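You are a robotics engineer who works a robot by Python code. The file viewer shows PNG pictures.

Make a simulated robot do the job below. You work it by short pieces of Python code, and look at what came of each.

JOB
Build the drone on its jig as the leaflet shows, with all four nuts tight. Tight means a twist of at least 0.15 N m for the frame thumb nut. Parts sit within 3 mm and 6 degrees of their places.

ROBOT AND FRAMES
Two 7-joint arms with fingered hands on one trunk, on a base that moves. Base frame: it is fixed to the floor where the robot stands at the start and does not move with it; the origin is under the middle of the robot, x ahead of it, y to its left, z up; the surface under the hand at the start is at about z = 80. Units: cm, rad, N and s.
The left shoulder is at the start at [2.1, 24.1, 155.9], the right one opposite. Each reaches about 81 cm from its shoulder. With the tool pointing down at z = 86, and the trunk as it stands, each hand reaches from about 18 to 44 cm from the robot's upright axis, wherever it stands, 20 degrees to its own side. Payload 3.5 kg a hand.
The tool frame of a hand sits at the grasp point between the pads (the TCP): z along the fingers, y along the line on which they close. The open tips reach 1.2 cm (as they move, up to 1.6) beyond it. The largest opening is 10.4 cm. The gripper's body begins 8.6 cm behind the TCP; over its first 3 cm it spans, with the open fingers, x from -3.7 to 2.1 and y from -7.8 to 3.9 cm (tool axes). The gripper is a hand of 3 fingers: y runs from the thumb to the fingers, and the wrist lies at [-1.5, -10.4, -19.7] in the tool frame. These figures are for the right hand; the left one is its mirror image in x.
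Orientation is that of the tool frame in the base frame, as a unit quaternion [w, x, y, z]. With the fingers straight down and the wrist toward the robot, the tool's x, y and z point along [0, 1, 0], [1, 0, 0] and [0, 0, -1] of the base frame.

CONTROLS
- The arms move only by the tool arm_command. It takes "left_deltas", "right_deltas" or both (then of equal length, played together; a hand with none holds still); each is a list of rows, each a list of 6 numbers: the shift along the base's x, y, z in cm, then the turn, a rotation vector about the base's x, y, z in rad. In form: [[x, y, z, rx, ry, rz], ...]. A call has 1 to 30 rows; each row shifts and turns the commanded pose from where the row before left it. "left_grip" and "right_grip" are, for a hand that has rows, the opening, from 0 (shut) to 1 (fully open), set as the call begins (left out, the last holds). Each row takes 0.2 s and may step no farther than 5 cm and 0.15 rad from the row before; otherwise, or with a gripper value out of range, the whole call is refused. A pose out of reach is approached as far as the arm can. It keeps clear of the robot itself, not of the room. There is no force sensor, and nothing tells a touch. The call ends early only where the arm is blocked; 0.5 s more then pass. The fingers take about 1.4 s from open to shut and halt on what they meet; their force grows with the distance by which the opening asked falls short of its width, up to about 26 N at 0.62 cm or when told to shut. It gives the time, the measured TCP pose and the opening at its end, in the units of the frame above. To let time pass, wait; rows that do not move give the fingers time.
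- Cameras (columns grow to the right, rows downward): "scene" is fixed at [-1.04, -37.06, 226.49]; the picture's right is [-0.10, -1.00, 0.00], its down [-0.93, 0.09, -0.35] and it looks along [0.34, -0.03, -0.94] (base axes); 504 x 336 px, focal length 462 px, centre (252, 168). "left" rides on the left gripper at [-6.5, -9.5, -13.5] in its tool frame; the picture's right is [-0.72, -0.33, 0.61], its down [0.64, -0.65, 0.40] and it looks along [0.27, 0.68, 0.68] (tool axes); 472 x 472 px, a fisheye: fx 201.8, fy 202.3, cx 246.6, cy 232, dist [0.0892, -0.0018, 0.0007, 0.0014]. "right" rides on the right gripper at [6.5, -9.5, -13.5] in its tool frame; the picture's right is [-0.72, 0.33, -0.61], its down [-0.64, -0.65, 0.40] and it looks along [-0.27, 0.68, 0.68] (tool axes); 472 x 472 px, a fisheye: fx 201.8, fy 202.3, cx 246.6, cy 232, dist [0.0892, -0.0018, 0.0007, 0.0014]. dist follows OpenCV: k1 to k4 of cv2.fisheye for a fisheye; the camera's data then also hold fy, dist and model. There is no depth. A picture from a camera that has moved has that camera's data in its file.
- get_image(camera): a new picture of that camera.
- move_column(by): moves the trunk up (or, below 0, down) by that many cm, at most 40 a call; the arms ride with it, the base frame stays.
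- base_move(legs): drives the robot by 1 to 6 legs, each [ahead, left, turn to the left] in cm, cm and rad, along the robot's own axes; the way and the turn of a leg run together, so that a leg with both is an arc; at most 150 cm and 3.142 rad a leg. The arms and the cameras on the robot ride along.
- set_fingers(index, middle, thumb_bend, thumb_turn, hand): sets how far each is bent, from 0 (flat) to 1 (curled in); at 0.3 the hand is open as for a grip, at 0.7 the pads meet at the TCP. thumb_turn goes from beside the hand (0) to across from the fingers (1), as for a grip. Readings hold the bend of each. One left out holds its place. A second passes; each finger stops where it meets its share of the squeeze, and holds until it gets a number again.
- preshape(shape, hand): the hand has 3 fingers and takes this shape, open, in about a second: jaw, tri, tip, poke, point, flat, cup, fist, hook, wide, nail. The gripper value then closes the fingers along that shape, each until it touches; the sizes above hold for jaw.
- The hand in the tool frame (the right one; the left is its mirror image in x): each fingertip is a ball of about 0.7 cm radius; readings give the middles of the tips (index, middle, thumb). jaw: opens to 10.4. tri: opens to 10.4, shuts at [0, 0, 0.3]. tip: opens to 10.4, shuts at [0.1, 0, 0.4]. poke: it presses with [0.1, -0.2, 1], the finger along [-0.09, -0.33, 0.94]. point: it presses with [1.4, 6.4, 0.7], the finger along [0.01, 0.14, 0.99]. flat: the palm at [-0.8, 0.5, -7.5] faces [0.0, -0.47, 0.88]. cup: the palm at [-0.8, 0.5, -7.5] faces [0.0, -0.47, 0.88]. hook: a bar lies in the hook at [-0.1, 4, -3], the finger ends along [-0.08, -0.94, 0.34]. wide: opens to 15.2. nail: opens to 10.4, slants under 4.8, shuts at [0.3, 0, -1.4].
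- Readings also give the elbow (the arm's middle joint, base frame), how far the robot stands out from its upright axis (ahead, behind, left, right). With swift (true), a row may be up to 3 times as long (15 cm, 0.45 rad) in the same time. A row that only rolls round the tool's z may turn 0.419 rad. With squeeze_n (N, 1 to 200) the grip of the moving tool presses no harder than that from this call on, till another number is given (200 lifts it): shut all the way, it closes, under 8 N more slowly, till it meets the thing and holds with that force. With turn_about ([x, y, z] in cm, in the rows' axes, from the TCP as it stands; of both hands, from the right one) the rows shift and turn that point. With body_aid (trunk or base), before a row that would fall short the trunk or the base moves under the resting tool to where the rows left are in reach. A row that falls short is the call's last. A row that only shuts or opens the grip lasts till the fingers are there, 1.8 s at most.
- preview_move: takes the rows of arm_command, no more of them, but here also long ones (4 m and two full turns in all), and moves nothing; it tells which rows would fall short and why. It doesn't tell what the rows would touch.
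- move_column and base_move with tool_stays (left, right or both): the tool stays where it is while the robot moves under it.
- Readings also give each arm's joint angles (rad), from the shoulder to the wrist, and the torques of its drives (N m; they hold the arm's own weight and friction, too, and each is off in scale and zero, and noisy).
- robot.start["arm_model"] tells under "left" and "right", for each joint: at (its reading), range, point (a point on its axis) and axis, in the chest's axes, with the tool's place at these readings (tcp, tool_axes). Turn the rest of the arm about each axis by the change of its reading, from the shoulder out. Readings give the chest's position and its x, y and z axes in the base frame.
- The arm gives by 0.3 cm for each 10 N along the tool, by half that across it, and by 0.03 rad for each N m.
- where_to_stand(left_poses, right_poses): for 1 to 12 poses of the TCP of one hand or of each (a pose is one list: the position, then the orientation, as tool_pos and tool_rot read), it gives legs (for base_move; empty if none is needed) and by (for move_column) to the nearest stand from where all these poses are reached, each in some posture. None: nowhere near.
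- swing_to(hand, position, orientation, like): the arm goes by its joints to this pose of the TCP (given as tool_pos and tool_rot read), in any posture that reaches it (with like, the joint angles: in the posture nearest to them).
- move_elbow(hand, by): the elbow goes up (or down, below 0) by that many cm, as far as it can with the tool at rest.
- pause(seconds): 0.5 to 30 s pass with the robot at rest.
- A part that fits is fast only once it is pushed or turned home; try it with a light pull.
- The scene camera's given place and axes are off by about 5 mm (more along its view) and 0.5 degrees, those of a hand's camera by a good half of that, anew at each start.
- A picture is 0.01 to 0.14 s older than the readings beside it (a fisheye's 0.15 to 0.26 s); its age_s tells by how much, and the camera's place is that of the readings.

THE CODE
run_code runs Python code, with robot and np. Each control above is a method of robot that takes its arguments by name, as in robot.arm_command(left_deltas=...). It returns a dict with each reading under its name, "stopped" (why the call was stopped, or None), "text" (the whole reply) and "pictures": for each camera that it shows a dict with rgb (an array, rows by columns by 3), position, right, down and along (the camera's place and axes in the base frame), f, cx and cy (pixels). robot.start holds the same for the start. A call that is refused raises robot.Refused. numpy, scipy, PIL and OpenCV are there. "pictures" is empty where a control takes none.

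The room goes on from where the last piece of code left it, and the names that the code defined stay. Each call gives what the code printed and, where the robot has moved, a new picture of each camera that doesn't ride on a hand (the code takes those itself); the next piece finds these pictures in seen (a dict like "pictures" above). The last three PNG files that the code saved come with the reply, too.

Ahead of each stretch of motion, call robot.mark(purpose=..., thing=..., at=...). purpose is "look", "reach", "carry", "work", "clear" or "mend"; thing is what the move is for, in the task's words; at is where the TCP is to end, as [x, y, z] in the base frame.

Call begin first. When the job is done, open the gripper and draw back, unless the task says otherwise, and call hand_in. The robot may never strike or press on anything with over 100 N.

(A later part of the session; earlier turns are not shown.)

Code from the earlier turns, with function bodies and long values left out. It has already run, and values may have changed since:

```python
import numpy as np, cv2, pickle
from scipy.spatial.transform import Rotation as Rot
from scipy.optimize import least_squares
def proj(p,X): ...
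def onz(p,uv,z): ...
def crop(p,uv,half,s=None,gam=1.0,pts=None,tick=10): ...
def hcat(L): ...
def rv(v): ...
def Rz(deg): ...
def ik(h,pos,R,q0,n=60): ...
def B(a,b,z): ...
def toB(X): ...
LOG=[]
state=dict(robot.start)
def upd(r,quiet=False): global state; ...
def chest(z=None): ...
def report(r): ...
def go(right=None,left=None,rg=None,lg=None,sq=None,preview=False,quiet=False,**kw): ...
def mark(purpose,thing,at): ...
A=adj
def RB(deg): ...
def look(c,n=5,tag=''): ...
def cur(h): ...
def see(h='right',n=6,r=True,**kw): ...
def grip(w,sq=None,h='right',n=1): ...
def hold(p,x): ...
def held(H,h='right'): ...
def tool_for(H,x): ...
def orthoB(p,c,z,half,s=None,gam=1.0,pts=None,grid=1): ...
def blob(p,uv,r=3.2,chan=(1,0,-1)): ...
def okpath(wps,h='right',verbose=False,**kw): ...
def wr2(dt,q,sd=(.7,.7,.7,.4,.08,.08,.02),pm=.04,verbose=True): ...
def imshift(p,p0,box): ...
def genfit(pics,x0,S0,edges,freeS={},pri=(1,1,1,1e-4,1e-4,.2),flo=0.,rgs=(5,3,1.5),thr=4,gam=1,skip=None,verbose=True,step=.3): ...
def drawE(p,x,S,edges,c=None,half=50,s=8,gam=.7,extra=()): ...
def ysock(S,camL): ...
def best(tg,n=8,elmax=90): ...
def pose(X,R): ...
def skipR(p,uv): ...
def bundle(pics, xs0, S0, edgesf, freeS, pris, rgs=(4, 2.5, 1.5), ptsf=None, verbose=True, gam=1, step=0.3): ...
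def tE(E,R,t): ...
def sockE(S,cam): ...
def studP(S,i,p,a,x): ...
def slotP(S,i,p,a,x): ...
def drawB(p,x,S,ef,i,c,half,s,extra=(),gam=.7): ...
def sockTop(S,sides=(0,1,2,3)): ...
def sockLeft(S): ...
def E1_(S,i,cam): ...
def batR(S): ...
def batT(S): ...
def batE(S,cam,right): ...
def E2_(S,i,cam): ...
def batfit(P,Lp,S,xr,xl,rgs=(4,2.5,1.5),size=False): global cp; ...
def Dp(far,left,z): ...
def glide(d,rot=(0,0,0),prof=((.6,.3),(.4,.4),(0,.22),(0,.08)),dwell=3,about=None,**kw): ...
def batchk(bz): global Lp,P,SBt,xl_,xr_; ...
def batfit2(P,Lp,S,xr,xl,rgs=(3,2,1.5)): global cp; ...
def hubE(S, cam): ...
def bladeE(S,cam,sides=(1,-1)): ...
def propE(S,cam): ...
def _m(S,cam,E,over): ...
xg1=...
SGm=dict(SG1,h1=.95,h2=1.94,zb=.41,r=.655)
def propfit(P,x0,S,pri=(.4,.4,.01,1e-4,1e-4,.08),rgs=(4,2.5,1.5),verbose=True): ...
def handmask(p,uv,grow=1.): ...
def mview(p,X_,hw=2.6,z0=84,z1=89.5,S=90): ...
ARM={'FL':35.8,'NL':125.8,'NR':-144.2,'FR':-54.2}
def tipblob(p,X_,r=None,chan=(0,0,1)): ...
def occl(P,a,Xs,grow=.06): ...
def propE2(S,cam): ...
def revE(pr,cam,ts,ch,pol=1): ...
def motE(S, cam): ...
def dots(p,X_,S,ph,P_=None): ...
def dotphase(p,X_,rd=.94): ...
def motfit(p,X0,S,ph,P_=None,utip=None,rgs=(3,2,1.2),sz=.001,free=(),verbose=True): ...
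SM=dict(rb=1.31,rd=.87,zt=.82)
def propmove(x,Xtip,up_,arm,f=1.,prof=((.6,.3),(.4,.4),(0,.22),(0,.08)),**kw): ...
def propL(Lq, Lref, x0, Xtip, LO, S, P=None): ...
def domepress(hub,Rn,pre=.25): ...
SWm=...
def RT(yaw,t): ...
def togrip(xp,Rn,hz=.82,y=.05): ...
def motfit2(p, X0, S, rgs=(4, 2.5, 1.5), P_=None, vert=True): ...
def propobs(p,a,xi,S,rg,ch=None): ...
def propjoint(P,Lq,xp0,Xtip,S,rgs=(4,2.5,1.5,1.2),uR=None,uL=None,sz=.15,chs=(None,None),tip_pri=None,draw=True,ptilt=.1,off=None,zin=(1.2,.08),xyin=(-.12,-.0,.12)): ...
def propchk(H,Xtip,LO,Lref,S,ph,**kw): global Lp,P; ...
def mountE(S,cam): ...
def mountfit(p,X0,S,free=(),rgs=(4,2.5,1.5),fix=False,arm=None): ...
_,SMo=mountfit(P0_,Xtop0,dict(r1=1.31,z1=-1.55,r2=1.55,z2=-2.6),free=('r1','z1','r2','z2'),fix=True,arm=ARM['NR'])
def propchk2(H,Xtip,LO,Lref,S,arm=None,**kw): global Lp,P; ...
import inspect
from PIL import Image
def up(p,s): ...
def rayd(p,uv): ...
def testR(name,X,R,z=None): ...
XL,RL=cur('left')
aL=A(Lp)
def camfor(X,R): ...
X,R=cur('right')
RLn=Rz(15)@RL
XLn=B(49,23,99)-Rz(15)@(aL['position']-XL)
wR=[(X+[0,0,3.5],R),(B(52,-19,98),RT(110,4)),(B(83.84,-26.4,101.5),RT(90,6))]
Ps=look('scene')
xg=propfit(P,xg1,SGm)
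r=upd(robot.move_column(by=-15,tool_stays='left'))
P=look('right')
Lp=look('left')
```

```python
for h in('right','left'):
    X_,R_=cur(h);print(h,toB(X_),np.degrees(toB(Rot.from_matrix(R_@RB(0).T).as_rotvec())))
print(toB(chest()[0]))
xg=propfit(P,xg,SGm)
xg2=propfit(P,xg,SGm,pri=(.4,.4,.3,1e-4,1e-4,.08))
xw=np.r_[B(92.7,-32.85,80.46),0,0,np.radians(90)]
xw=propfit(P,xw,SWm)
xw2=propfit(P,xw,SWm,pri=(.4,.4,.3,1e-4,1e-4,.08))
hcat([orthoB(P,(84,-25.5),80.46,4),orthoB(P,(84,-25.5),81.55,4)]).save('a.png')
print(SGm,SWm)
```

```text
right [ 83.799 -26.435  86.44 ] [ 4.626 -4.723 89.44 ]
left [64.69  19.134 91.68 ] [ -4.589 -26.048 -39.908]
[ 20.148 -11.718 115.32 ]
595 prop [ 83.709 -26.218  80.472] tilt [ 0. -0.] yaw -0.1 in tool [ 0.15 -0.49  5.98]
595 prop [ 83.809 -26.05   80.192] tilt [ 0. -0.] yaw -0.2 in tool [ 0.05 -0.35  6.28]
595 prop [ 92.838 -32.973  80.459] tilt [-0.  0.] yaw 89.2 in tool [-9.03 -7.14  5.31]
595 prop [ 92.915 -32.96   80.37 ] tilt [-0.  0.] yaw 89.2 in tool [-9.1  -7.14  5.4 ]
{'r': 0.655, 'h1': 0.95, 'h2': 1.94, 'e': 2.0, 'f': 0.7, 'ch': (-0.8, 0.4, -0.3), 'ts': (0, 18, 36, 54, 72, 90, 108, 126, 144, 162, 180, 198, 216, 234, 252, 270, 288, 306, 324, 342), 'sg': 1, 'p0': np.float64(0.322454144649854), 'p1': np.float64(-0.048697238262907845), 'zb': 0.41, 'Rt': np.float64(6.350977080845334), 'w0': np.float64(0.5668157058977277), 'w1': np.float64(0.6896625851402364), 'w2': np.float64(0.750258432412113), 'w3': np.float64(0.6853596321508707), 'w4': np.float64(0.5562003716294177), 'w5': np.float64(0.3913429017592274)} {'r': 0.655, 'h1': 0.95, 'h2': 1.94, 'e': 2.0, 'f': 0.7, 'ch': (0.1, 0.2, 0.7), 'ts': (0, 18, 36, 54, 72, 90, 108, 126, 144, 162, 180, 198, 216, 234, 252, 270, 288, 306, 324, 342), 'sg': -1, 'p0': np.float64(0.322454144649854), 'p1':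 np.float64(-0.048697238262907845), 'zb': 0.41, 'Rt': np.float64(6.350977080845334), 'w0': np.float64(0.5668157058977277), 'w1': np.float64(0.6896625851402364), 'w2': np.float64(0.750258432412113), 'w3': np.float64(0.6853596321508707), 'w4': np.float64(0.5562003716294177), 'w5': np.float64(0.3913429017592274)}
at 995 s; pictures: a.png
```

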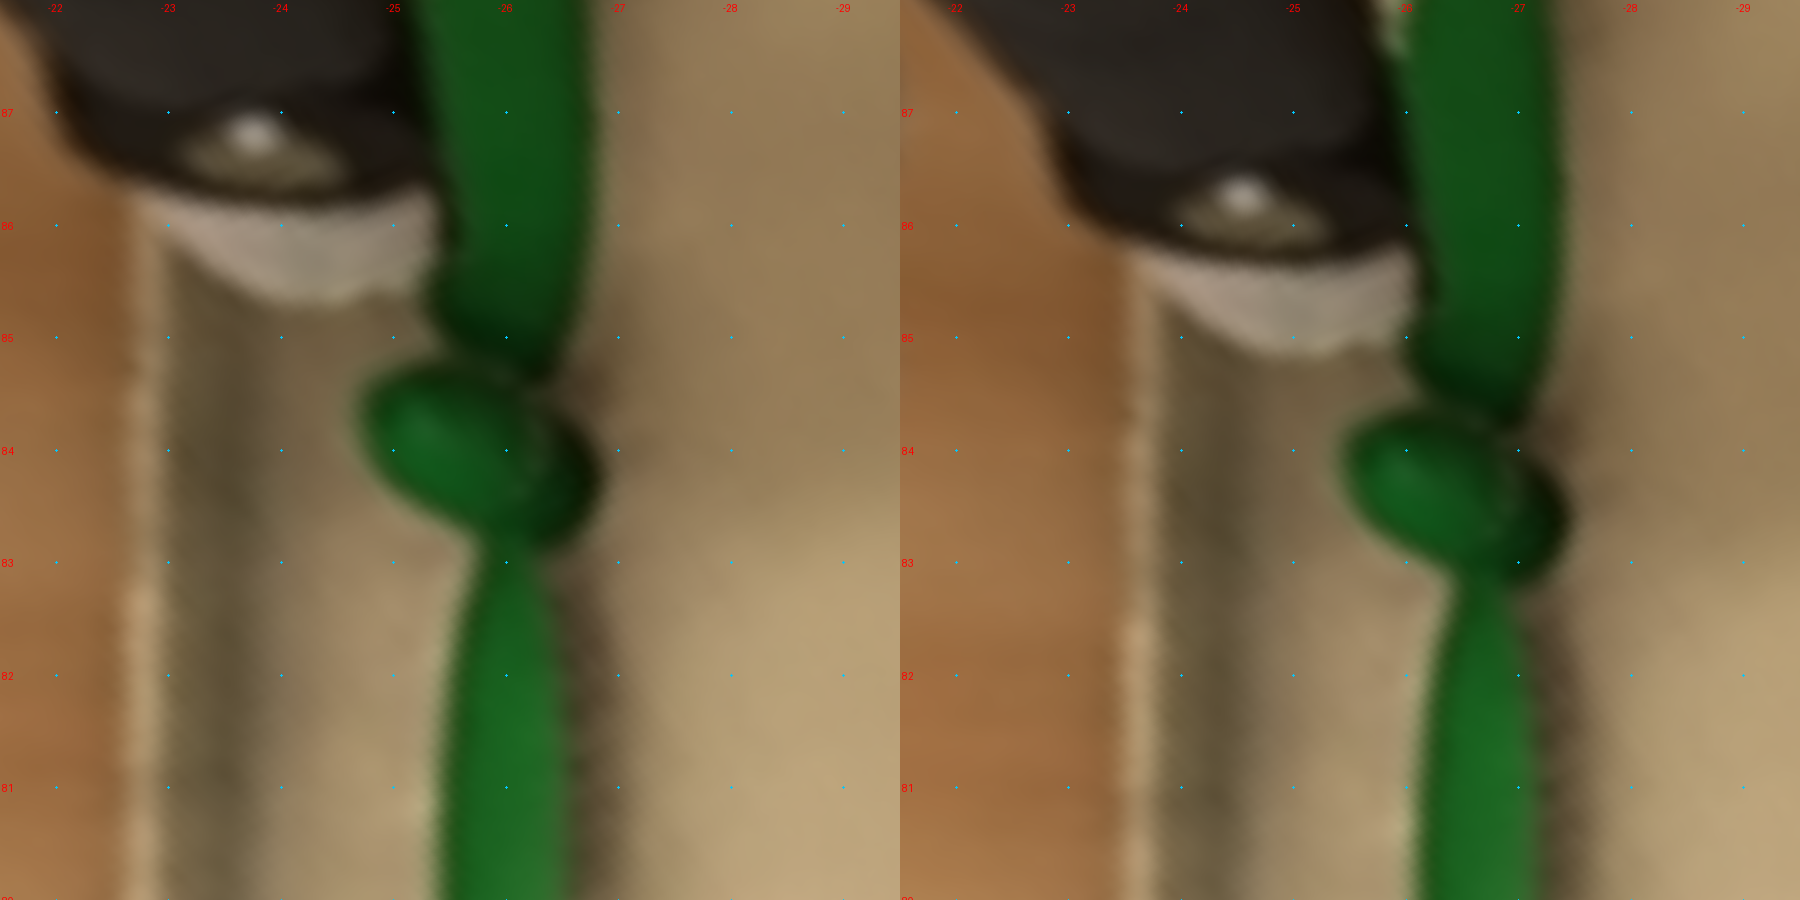

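```python
def togrip2(xp,Rn,hz=.82,y=.05,**kw):
    X,R=cur('right');Xn=xp[:3]+[0,0,hz]-Rn@np.array([-.05,y,.35]);print('to',toB(Xn),toB(Xn-X));glide(Xn-X,rot=Rot.from_matrix(Rn@R.T).as_rotvec(),prof=((.6,.3),(.4,.38),(0,.24),(0,.08)),dwell=3,**kw)
mark('reach','green prop',xg[:3]+[0,0,1.2])
togrip2(xg,RT(90,6),hz=2.9,y=.1,right_grip=1.38/10.4)
P=see('right',r=False);print(state['right_fingertips'],state['right_width'])
xg=propfit(P,xg,SGm);xg2=propfit(P,xg,SGm,pri=(.4,.4,.3,1e-4,1e-4,.08))
a=A(P);crop(a,proj(a,xg[:3]+[0,0,1.5]),70,s=6,gam=.7,pts=[proj(a,xg[:3]),proj(a,xg[:3]+[0,0,1.94])]+[proj(a,B(t,-23.85,81.55)) for t in (78,80,82,84,86)]).save('b.png')
```

```text
to [ 83.659 -26.354  83.71 ] [-0.141  0.08  -2.73 ]
[[0.83, 1.46, 0.37], [-0.93, 1.41, 0.25], [-0.05, -1.51, 0.33]] 1.55
597 prop [ 83.829 -26.175  80.471] tilt [ 0. -0.] yaw -0.2 in tool [-0.08 -0.27  3.22]
597 prop [ 83.858 -26.127  80.401] tilt [ 0. -0.] yaw -0.2 in tool [-0.11 -0.22  3.29]
at 997 s; pictures: scene, b.png
```

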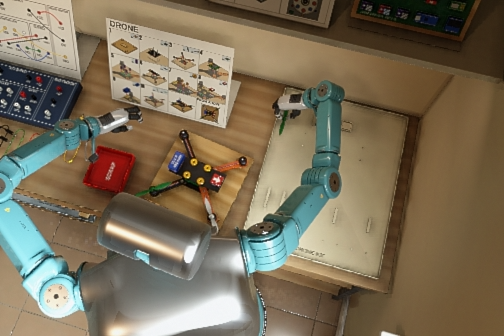

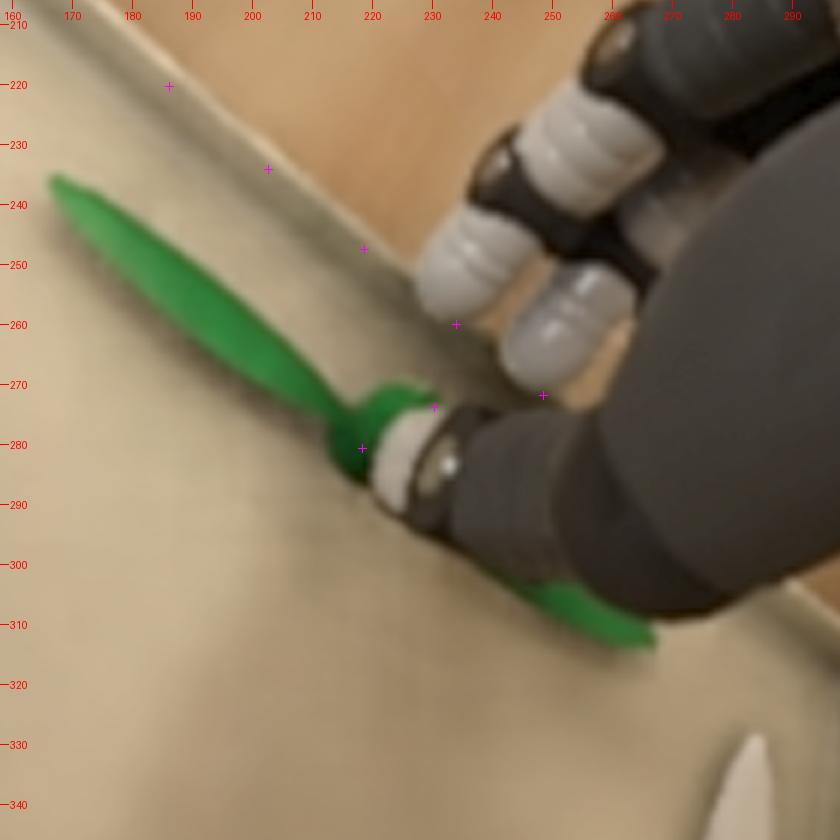

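```python
pics=[LOG[592],LOG[595],LOG[597]]
print([ (p['i'],p['cam'],toB(A(p)['position']).round(2)) for p in pics])
ims=[]
for p in pics:
    ims.append(orthoB(p,(77,-24.2),81.55,2.5,s=120))
hcat(ims).save('a.png')
```

```text
[(592, 'right', array([ 78.05, -36.86, 113.29])), (595, 'right', array([ 77.81, -36.77,  98.36])), (597, 'right', array([ 77.82, -36.7 ,  95.61]))]
at 997 s; pictures: a.png
```

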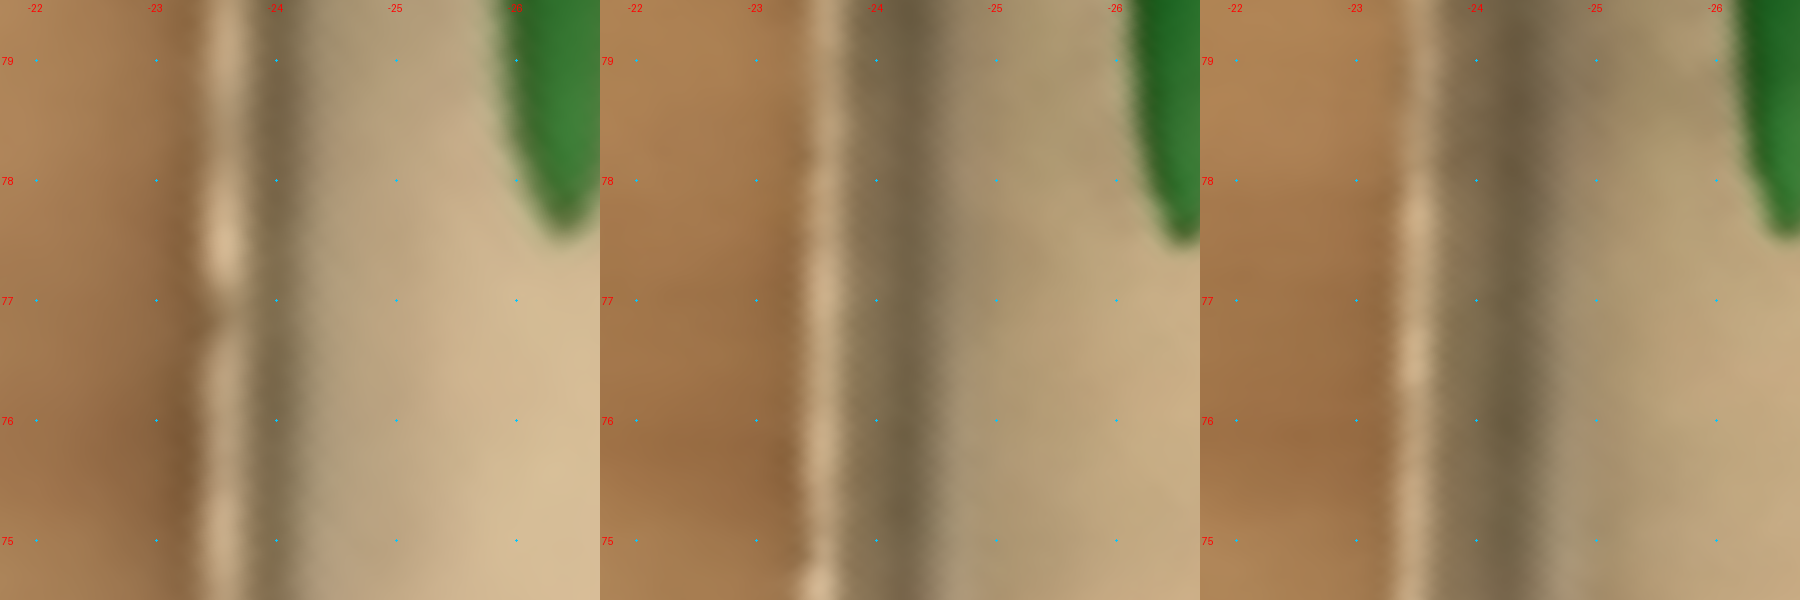

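```python
xgg=xg.copy();xgg[:3]=.7*xg[:3]+.3*xg2[:3]
tb=np.array(state['right_joint torques'])
togrip2(xgg,RT(90,5),hz=.82,y=.08)
wr2(np.array(state['right_joint torques'])-tb,state['right_joint angles'])
P=see('right',r=False);x1=propfit(P,xgg,SGm)
print(state['right_fingertips'],toB(cur('right')[0]))
a=A(P);crop(a,proj(a,xg[:3]+[0,0,1.5]),70,s=6,gam=.7).save('b.png')
```

```text
to [ 83.788 -26.271  81.612] [ 0.042 -0.031 -2.088]
F [-0.   0.5 -4.1] M [-0.009 -0.002 -0.021] sdMz 0.044 res [ 0.48 -0.09 -0.75  0.2  -0.02 -0.    0.  ]
598 prop [ 83.801 -26.134  80.451] tilt [ 0. -0.] yaw 0.0 in tool [-0.1   0.16  1.31]
[[0.83, 1.46, 0.37], [-0.93, 1.41, 0.25], [-0.05, -1.51, 0.33]] [ 83.698 -26.419  81.742]
at 999 s; pictures: scene, b.png
```

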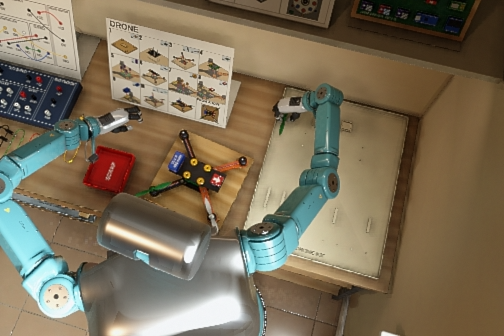

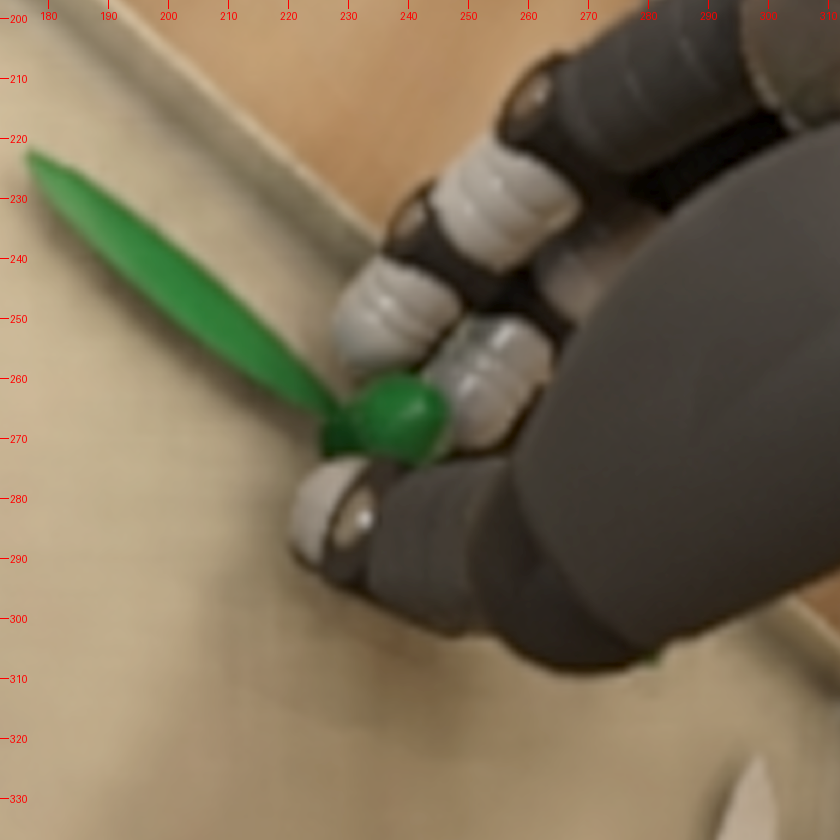

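```python
d=B(0.03,.12,0)-B(0,0,0)+[0,0,-.14]
upd(robot.arm_command(right_deltas=[[float(v) for v in np.r_[d,0,0,0]],[0.]*6]))
grip(0,sq=12)
P=see('right',r=False);x1=propfit(P,xgg,SGm,pri=(.4,.4,.05,.1,.1,.08))
wr2(np.array(state['right_joint torques'])-tb,state['right_joint angles'])
a=A(P);crop(a,proj(a,xg[:3]+[0,0,1.5]),70,s=6,gam=.7).save('b.png')
```

```text
width 0.01 [[0.94, 0.96, 0.51], [-0.84, 0.92, 0.47], [0.08, -1.44, 0.52]] [0.67, 0.68, 0.7, 1.0] t 1000.0
599 prop [ 83.755 -26.351  80.468] tilt [3.3 4.6] yaw 6.8 in tool [ 0.09 -0.06  1.33]
F [  1.7   4.6 -10.4] M [0.009 0.004 0.07 ] sdMz 0.044 res [-0.37  0.19 -0.24  0.33 -0.    0.    0.  ]
at 1000 s; pictures: scene, b.png
```

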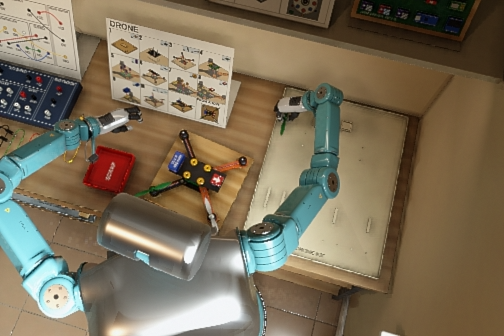

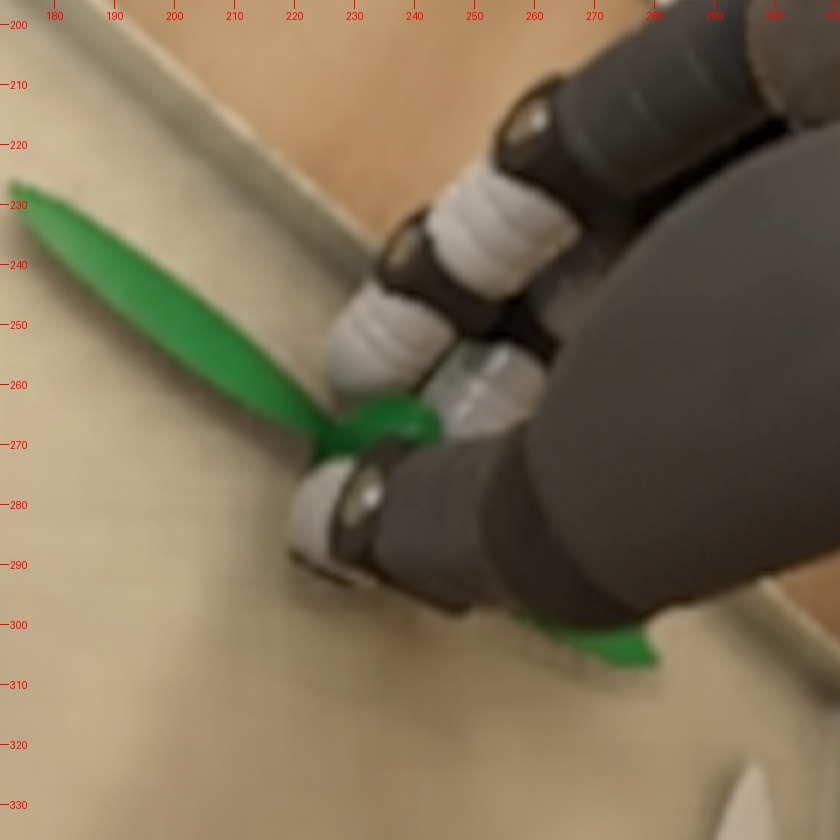

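```python
HP=hold(P,x1)
mark('carry','green prop',B(64.1,-16.7,91))
upd(robot.arm_command(right_deltas=[[0,0,.3,0,0,0],[0,0,.6,0,0,0],[0,0,.8,0,0,0],[0,0,1.,0,0,0],[0,0,.8,0,0,0]]+[[0.]*6]*3))
P=see('right',r=False);x2=propfit(P,held(HP),SGm,pri=(.2,.2,.1,.1,.1,.1))
print(state['right_fingertips'],toB(cur('right')[0]))
a=A(P);crop(a,proj(a,x2[:3]+[0,0,1.]),70,s=6,gam=.7).save('b.png')
```

```text
600 prop [ 83.774 -26.119  83.57 ] tilt [-6.1  4.9] yaw 7.8 in tool [-0.02 -0.    1.3 ]
[[0.93, 0.77, 0.38], [-0.86, 0.95, 0.36], [0.11, -0.97, 0.43]] [ 83.75  -26.236  84.869]
at 1002 s; pictures: scene, b.png
```

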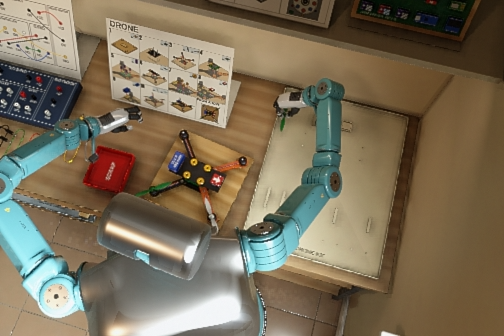

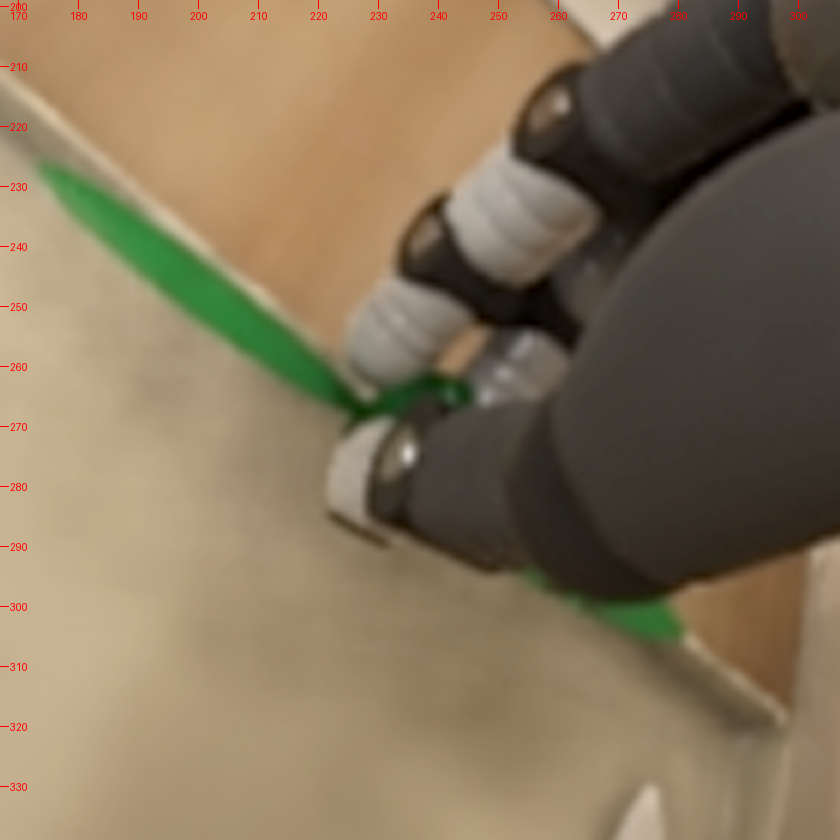

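```python
HP=hold(P,x2)
Lp=see('left',r=False)
XFR=B(64.1,-16.7,86.4);XFL=B(67.5,4.2,86.4)
ims=[]
for p in (LOG[592],LOG[595],LOG[600]):
    Xm,_=mountfit(p,XFR,SMo,arm=ARM['FR'])
    ims.append(crop(A(p),proj(A(p),Xm),22,s=10,gam=.6,pts=list(mountfit.pts)+[proj(A(p),Xm+[0,0,.82])]))
hcat(ims).save('a.png')
aL=A(Lp);ims=[]
for X_ in (XFR,XFL):
    Xm=motfit2(Lp,X_,SM)
    ims.append(crop(aL,proj(aL,Xm),16,s=20,gam=.6,pts=list(motfit2.pts)+[proj(aL,Xm+[0,0,.82])]))
hcat(ims).save('b.png');print(SM,SMo)
```

```text
592 [ 63.558 -17.177  86.4  ] {} 58 med 0.27
595 [ 64.403 -16.91   86.4  ] {} 23 med 0.97
600 [ 64.521 -17.183  86.4  ] {} 19 med 1.06
601 motor [ 63.329 -16.995  86.311] 40 med 0.06
601 motor [67.514  4.214 86.216] 38 med 0.18
{'rb': 1.31, 'rd': 0.87, 'zt': 0.82} {'r1': np.float64(1.4654829709476282), 'z1': np.float64(-1.6177511489087475), 'r2': np.float64(1.6044296299513068), 'z2': np.float64(-2.5774916222762267)}
at 1002 s; pictures: a.png, b.png
```

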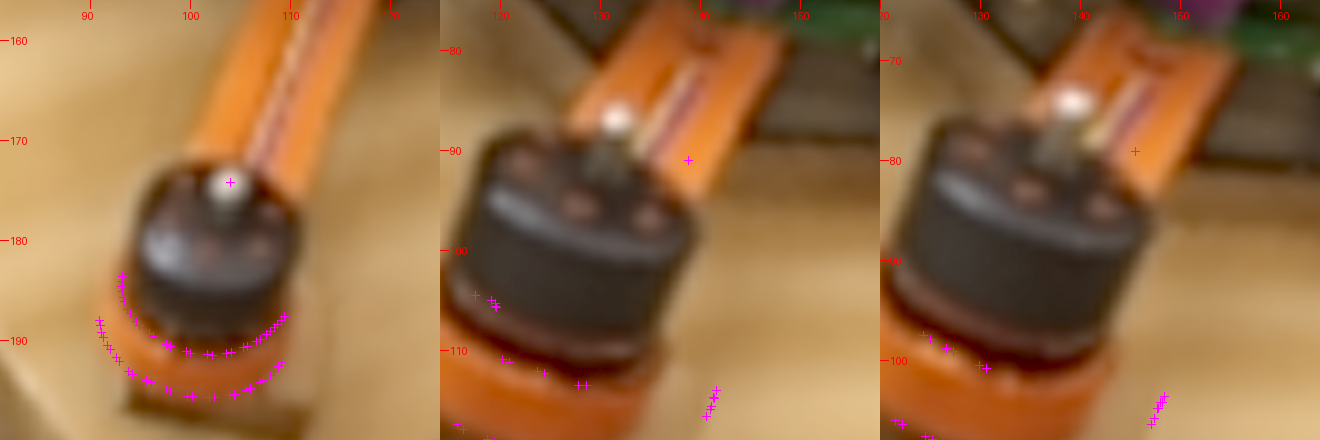

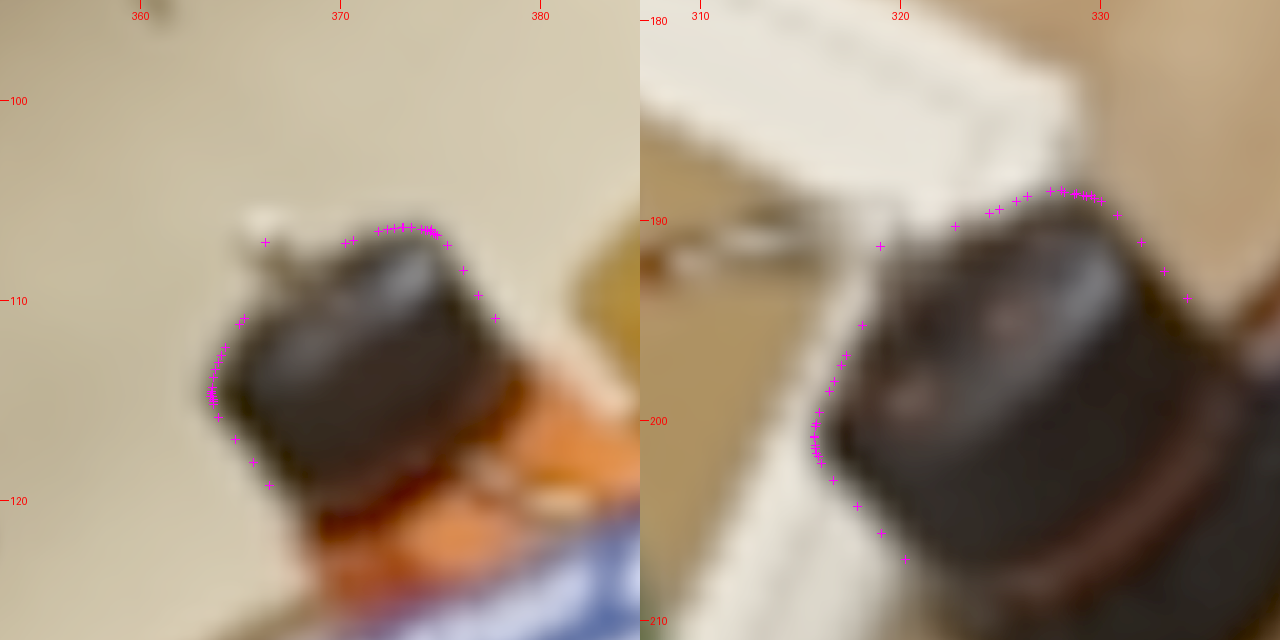

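```python
obs=[(LOG[592],blob(LOG[592],(103.8,174.2),r=2.2,chan=(0,0,1))),(LOG[595],blob(LOG[595],(131.5,86.7),r=2.5,chan=(0,0,1))),(LOG[600],blob(LOG[600],(139,74.2),r=2.5,chan=(0,0,1)))]
XmL=motfit2(Lp,B(63.5,-17.1,86.4),SM);uLFR=proj(A(Lp),XmL+[0,0,.9]);LpFR=Lp
obs.append((Lp,uLFR))
s=least_squares(lambda X:np.concatenate([proj(A(p),X)-u for p,u in obs]),B(63.5,-17.1,87.2));print(toB(s.x),s.fun.round(2))
for p,u in obs:print(toB(onz(A(p),u,87.22)))
XT=s.x.copy();XT[2]=87.22
xt=np.r_[XT+[0,0,2.2],0,0,np.radians(-54.2)]
Xn,Rn=tool_for(HP,xt);print(toB(Xn),np.degrees(toB(Rot.from_matrix(Rn@RB(36).T).as_rotvec())))
X,R=cur('right')
wR=[(B(80,-25,92.5),R),(Xn+[0,0,2.5],Rn),(Xn,Rn)]
print(okpath(wR,verbose=True))
```

```text
601 motor [ 63.382 -17.143  86.267] 40 med 0.06
[ 63.467 -17.156  87.165] [-0.09 -0.33  0.05  0.22 -0.21 -0.09 -0.35  0.21]
[ 63.556 -17.232  87.22 ]
[ 63.497 -17.222  87.22 ]
[ 63.567 -17.252  87.22 ]
[ 63.317 -16.965  87.22 ]
[ 63.18  -17.157  90.693] [  1.679 -12.346  -7.662]
13 ['right hand would fall short: row 10, 11, 12 (row 10: joint 4 at its end (1 is at the shoulder); short by 0.4 cm and 0.017 rad; the last pose is in reach with the trunk mo']
False
at 1002 s; pictures: scene
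```

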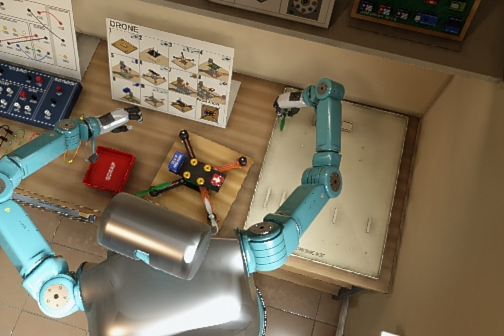

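```python
def chestat(z):
    f=(z-115.32)/(130.03-115.32);c=np.array([14.61,-18.16,115.32])*(1-f)+np.array([10.58,-18.77,130.03])*f
    pit=.1753*(1-f)+.0644*f;C=Rz(np.degrees(.131))@rv([0,pit,0]);return c,C
def testZ(name,X,R,z):
    c,C=chestat(z);best=None
    for q0 in (state['right_joint angles'],[0,.8,0,1.6,1.2,-.8,-1],[.3,.3,-.5,1.8,-1,-1,2],[.8,.3,-.6,1,1,-1,-1.5],[.5,.5,.5,1.2,-1,-1,1.5]):
        q,e=ik('right',C.T@(X-c),C.T@R,q0)
        if best is None or e<best[1]-.05:best=(q,e)
    sh=c+C@np.array([2,-24.05,0]);wr=X+R@np.array([-1.5,-10.4,-19.7])
    print(name,z,'err %.1f'%best[1],'d %.1f'%np.linalg.norm(wr-sh),best[0].round(2))
for z in (115.3,121,123,125):
    testZ('FR',Xn,Rn,z);testZ('FRhi',Xn+[0,0,3],Rn,z)
    testZ('w1',B(92.85,-32.97,81.6),RT(0,10),z)
    testZ('FL',B(67.5,4.2,87.8),RT(126,3.5),z);testZ('FL',B(67.5,4.2,87.8),RT(120,15),z);testZ('FL',B(67.5,4.2,87.8),RT(132,0),z)
```

```text
FR 115.3 err 24.7 d 20.4 [ 1.44  0.91 -1.33  1.8   0.96 -1.31  0.87]
FRhi 115.3 err 25.1 d 19.6 [ 1.59  0.91 -1.37  1.8   1.08 -1.38  0.85]
w1 115.3 err 0.0 d 48.5 [ 0.58  0.68  0.    1.38  0.33 -1.06  0.41]
FL 115.3 err 0.0 d 51.1 [ 1.13  0.28 -0.65  1.2   1.37 -1.6  -1.1 ]
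FL 115.3 err 0.0 d 50.3 [ 1.01  0.31 -0.5   1.26  1.44 -1.52 -1.1 ]
FL 115.3 err 0.0 d 52.0 [ 1.19  0.26 -0.7   1.14  1.37 -1.66 -1.18]
FR 121 err 20.5 d 24.3 [ 1.01  0.87 -1.15  1.8   0.6  -1.18  0.92]
FRhi 121 err 22.1 d 22.9 [ 1.23  0.89 -1.27  1.8   0.78 -1.24  0.91]
w1 121 err 0.0 d 51.9 [ 0.59  0.56  0.02  1.15  0.25 -0.88  0.34]
FL 121 err 0.0 d 53.8 [ 1.07  0.22 -0.65  0.99  1.31 -1.53 -1.28]
FL 121 err 0.0 d 53.3 [ 0.96  0.25 -0.51  1.03  1.41 -1.46 -1.3 ]
FL 121 err 0.0 d 54.6 [ 1.13  0.18 -0.7   0.91  1.31 -1.57 -1.36]
FR 123 err 18.5 d 25.9 [ 0.83  0.84 -1.05  1.8   0.46 -1.14  0.92]
FRhi 123 err 20.5 d 24.3 [ 1.07  0.88 -1.19  1.8   0.66 -1.2   0.92]
w1 123 err 0.0 d 53.2 [ 0.6   0.53  0.03  1.04  0.22 -0.8   0.31]
FL 123 err 0.0 d 54.9 [ 1.06  0.18 -0.64  0.88  1.3  -1.49 -1.35]
FL 123 err 0.0 d 54.5 [ 0.96  0.22 -0.51  0.92  1.4  -1.44 -1.38]
FL 123 err 0.0 d 55.7 [ 1.12  0.15 -0.7   0.8   1.28 -1.54 -1.44]
FR 125 err 0.0 d 27.6 [ 0.29  0.97 -0.73  2.36  0.05 -1.32  1.06]
FRhi 125 err 18.6 d 25.8 [ 0.91  0.85 -1.1   1.8   0.52 -1.16  0.93]
w1 125 err 0.0 d 54.5 [ 0.63  0.49  0.04  0.92  0.2  -0.72  0.27]
FL 125 err 0.0 d 56.0 [ 1.06  0.14 -0.64  0.76  1.29 -1.46 -1.44]
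FL 125 err 0.0 d 55.8 [ 0.96  0.18 -0.5   0.79  1.39 -1.41 -1.47]
FL 125 err 0.0 d 56.8 [ 1.12  0.1  -0.69  0.65  1.27 -1.5  -1.53]
at 1002 s; pictures: none, as the robot has not moved
```

```python
mark('carry','green prop',Xn)
r=upd(robot.move_column(by=10,tool_stays='left'));print([l for l in r['text'].split('\n') if 'short' in l or 'stop' in l or 'chest' in l or 'trunk' in l])
P=see('right',r=False);x2=propfit(P,held(HP),SGm,pri=(.1,.1,.05,.05,.05,.1));HP=hold(P,x2)
X,R=cur('right');print(toB(X),state['right_fingertips'])
Xn,Rn=tool_for(HP,xt);print(toB(Xn),np.degrees(toB(Rot.from_matrix(Rn@RB(36).T).as_rotvec())))
wR=[(Xn+toB([0,0,0])+(X-Xn)*[.15,.15,0]+[0,0,1.5],Rn),(Xn,Rn)]
ok=okpath(wR,verbose=True)
if ok:
    go(right=wR,dwell=3)
    P=see('right',r=False);Lp=see('left',r=False)
    up(P,2).save('r.png')
```

```text
['trunk travel left (down, up): [-34.6, 40.8]', 'chest position: [11.67, -18.65, 125.26]', 'chest axes: [[0.987, 0.1299, -0.0943], [-0.1305, 0.9914, 0.0], [0.0935, 0.0123, 0.9955]]']
602 prop [ 83.795 -26.093  93.598] tilt [-6.8  4.1] yaw 7.2 in tool [-0.05 -0.01  1.3 ]
[ 83.741 -26.199  94.889] [[0.93, 0.77, 0.38], [-0.86, 0.95, 0.36], [0.11, -0.97, 0.43]]
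[ 63.17  -17.151  90.682] [  2.921 -12.531  -7.093]
12 ['every row is in reach']
right B [ 63.311 -17.429  90.9  ] rot/down [ -1. -13.  29.] w 0.0 elbow [ 31.7 -40.6  95.4] q [-0.094, 0.225, -0.044, 2.351, 0.031, -1.3, 0.15]
t 1007.1 chest [ 17.6 -13.2 125.1] [8.36, -19.46, 0.132]
at 1007 s; pictures: scene, r.png
```

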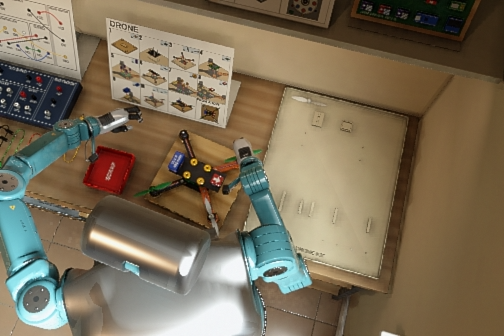

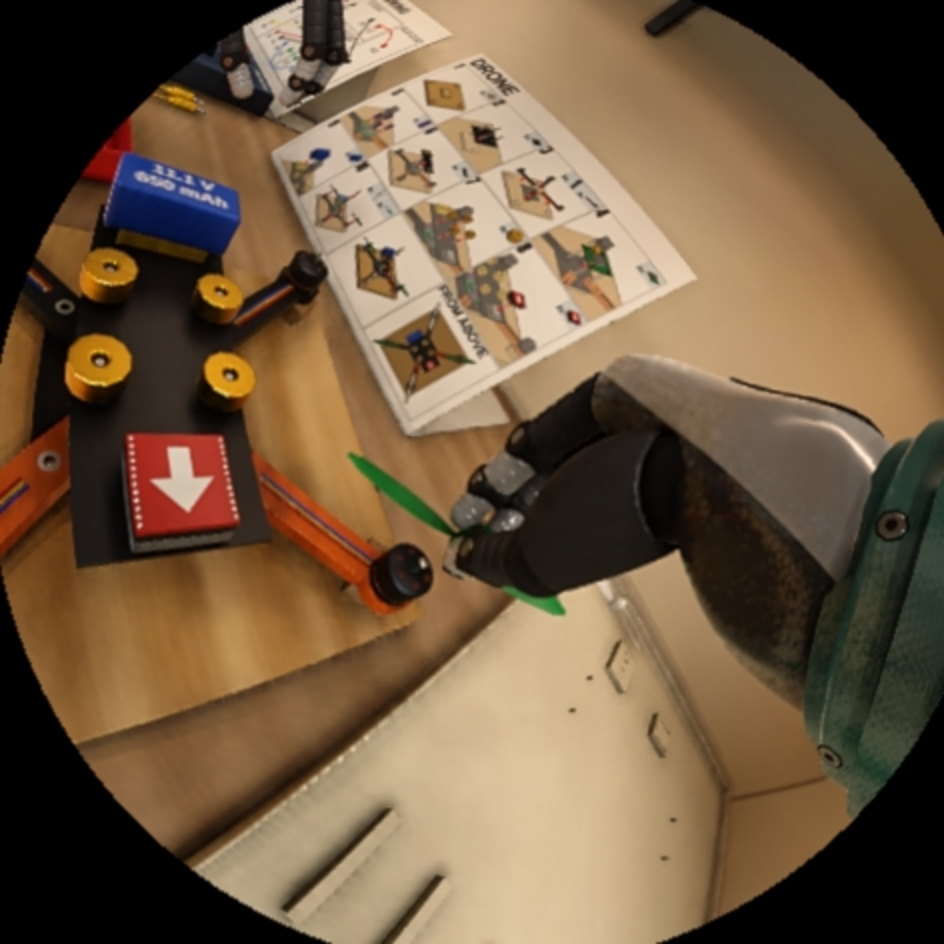

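```python
uR=tipblob(P,XT);print(uR,toB(onz(A(P),uR,87.22)))
Xm,_=mountfit(P,XT-[0,0,.82],SMo,arm=ARM['FR']);print(proj(A(P),Xm+[0,0,.82]))
crop(A(P),uR,30,s=14,gam=.6,pts=list(mountfit.pts)+[uR,proj(A(P),Xm+[0,0,.82])]).save('b.png')
XmL=motfit2(Lp,XT-[0,0,.9],SM);uL=proj(A(Lp),XmL+[0,0,.9]);LO=(XmL+[0,0,.9])-XT;print('LO',toB(LO))
x3,XT3,LO3=propjoint(P,Lp,held(HP),XT,SGm,uR=uR,uL=uL,off=LO)
```

```text
[211.086 281.458] [ 63.385 -17.133  87.22 ]
603 [ 63.366 -17.02   86.4  ] {} 26 med 0.15
[210.366 280.468]
604 motor [ 63.41  -17.177  86.25 ] 40 med 0.10
LO [-0.057 -0.021 -0.07 ]
Traceback (most recent call last):
  File "code474", line 5, in <module>
    x3,XT3,LO3=propjoint(P,Lp,held(HP),XT,SGm,uR=uR,uL=uL,off=LO)
               ~~~~~~~~~^^^^^^^^^^^^^^^^^^^^^^^^^^^^^^^^^^^^^^^^^
  File "code447", line 27, in propjoint
    M,U=propobs(p,a,x+up(of[i]),S,rg,chs[i]);k=~occl(P,dict(a,position=a['position']-of[i]),W(x,M))
                      ~~^^^^^^^
TypeError: up() missing 1 required positional argument: 's'
at 1007 s; pictures: b.png
```

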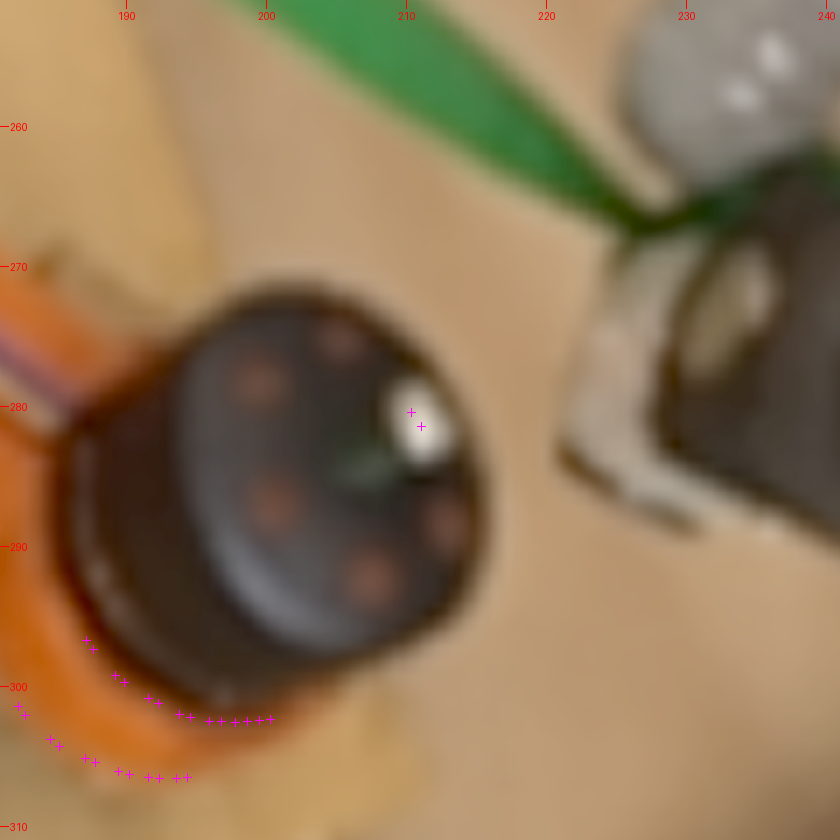

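```python
def big(p,s):
    im=Image.fromarray(np.clip(p['rgb'],0,255).astype(np.uint8));return im.resize((im.width*s,im.height*s),Image.BICUBIC)
up=lambda o:np.r_[o,0,0,0]
x3,XT3,LO3=propjoint(P,Lp,held(HP),XT,SGm,uR=uR,uL=uL,off=LO)
```

```text
hub-tip [ 0.3  -0.26  2.32] sd [0.05 0.03 0.04] tilt [-3.3 -4. ] yaw -59.3 grip pt in tool [-0.11  0.13  0.51] tip [ 63.38 -17.13  87.22] loff [ 0.05 -0.05 -0.07] n [41, 37] cost 19
at 1007 s; pictures: a.png
```

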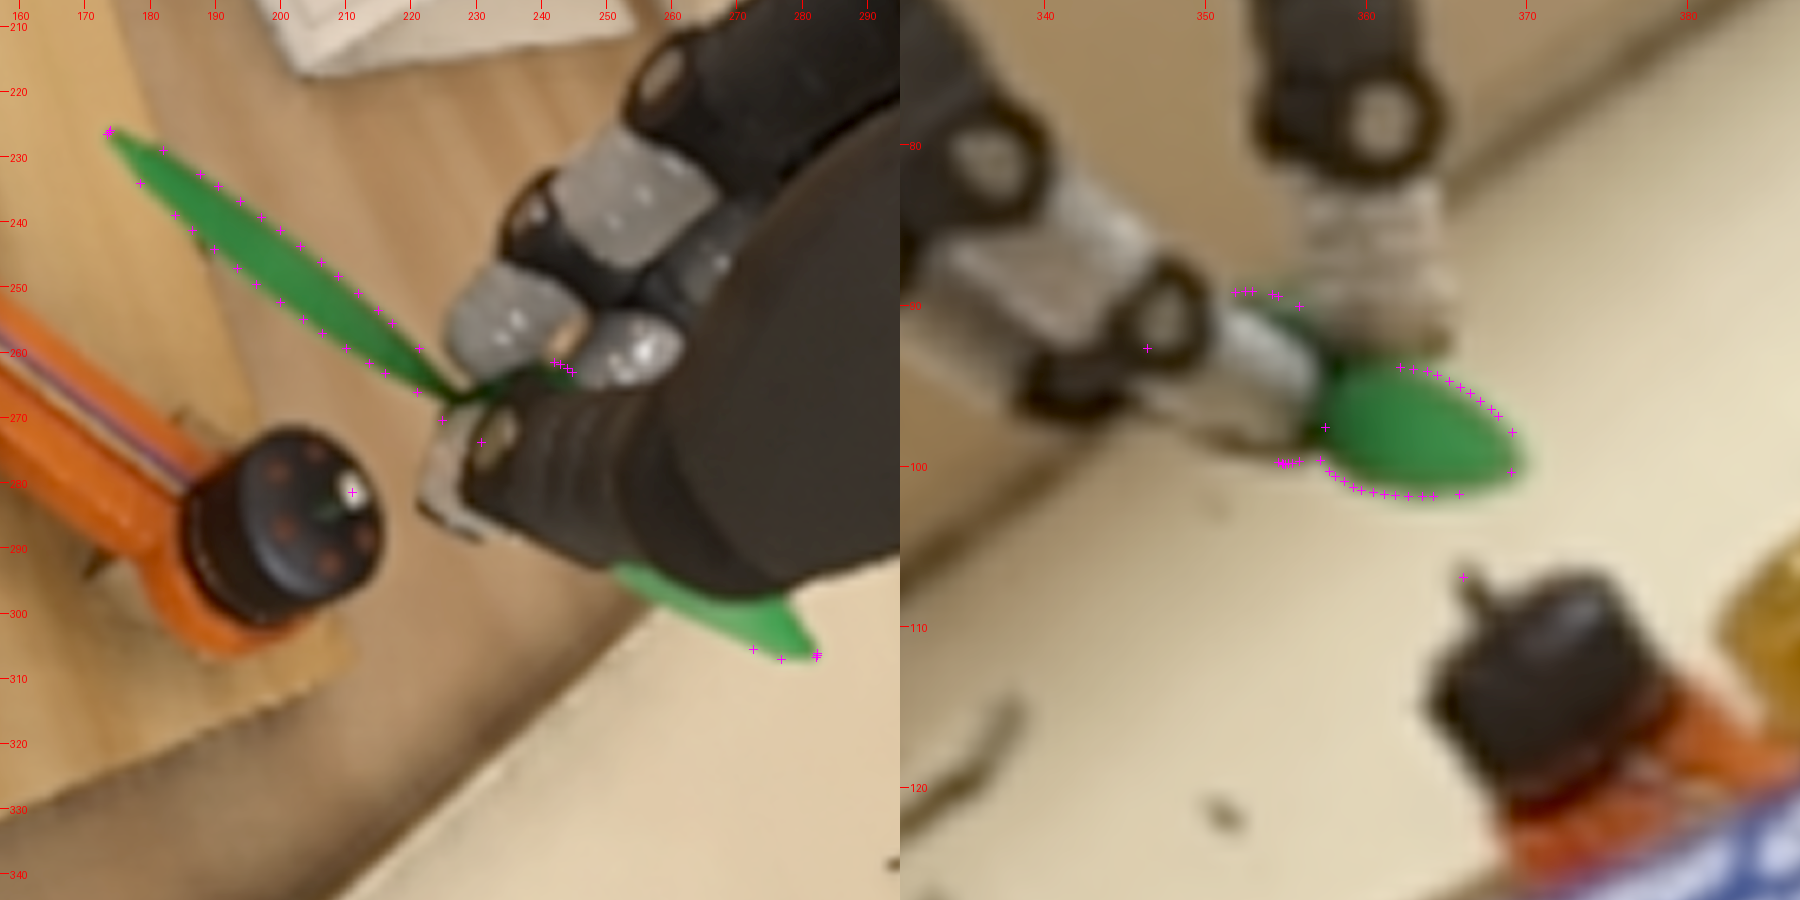

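```python
HP=hold(P,x3);XT=XT3;LO=LO3
Lref=(Lp,uL,(360,108,382,126))
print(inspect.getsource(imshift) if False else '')
mark('carry','green prop',XT+[0,0,.6])
propmove(x3,XT,.45,ARM['FR'],f=.95)
tb=np.array(state['right_joint torques'])
P=see('right',r=False);Lp=see('left',r=False)
print('left shift',imshift(Lp,Lref[0],Lref[2]))
Xm,_=mountfit(P,XT-[0,0,.82],SMo,arm=ARM['FR'])
crop(A(P),proj(A(P),XT),30,s=14,gam=.6,pts=list(mountfit.pts)+[proj(A(P),XT),proj(A(P),Xm+[0,0,.82])]).save('b.png')
XmL=motfit2(Lp,XT+LO-[0,0,.9],SM);uL2=proj(A(Lp),XmL+[0,0,.9]);print(uL,uL2)
x4,XT4,LO4=propjoint(P,Lp,held(HP),XT,SGm,uR=proj(A(P),Xm+[0,0,.82]+(B(.02,-.11,0)-B(0,0,0))),uL=uL,off=LO)
```

```text
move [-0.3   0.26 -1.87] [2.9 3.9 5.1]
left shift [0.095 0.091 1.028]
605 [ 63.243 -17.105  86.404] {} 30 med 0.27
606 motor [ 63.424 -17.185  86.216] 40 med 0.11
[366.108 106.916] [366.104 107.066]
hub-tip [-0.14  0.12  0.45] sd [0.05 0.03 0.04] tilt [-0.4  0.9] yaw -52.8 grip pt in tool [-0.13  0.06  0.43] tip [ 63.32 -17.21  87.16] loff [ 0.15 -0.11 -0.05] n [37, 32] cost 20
at 1009 s; pictures: scene, b.png, a.png
```

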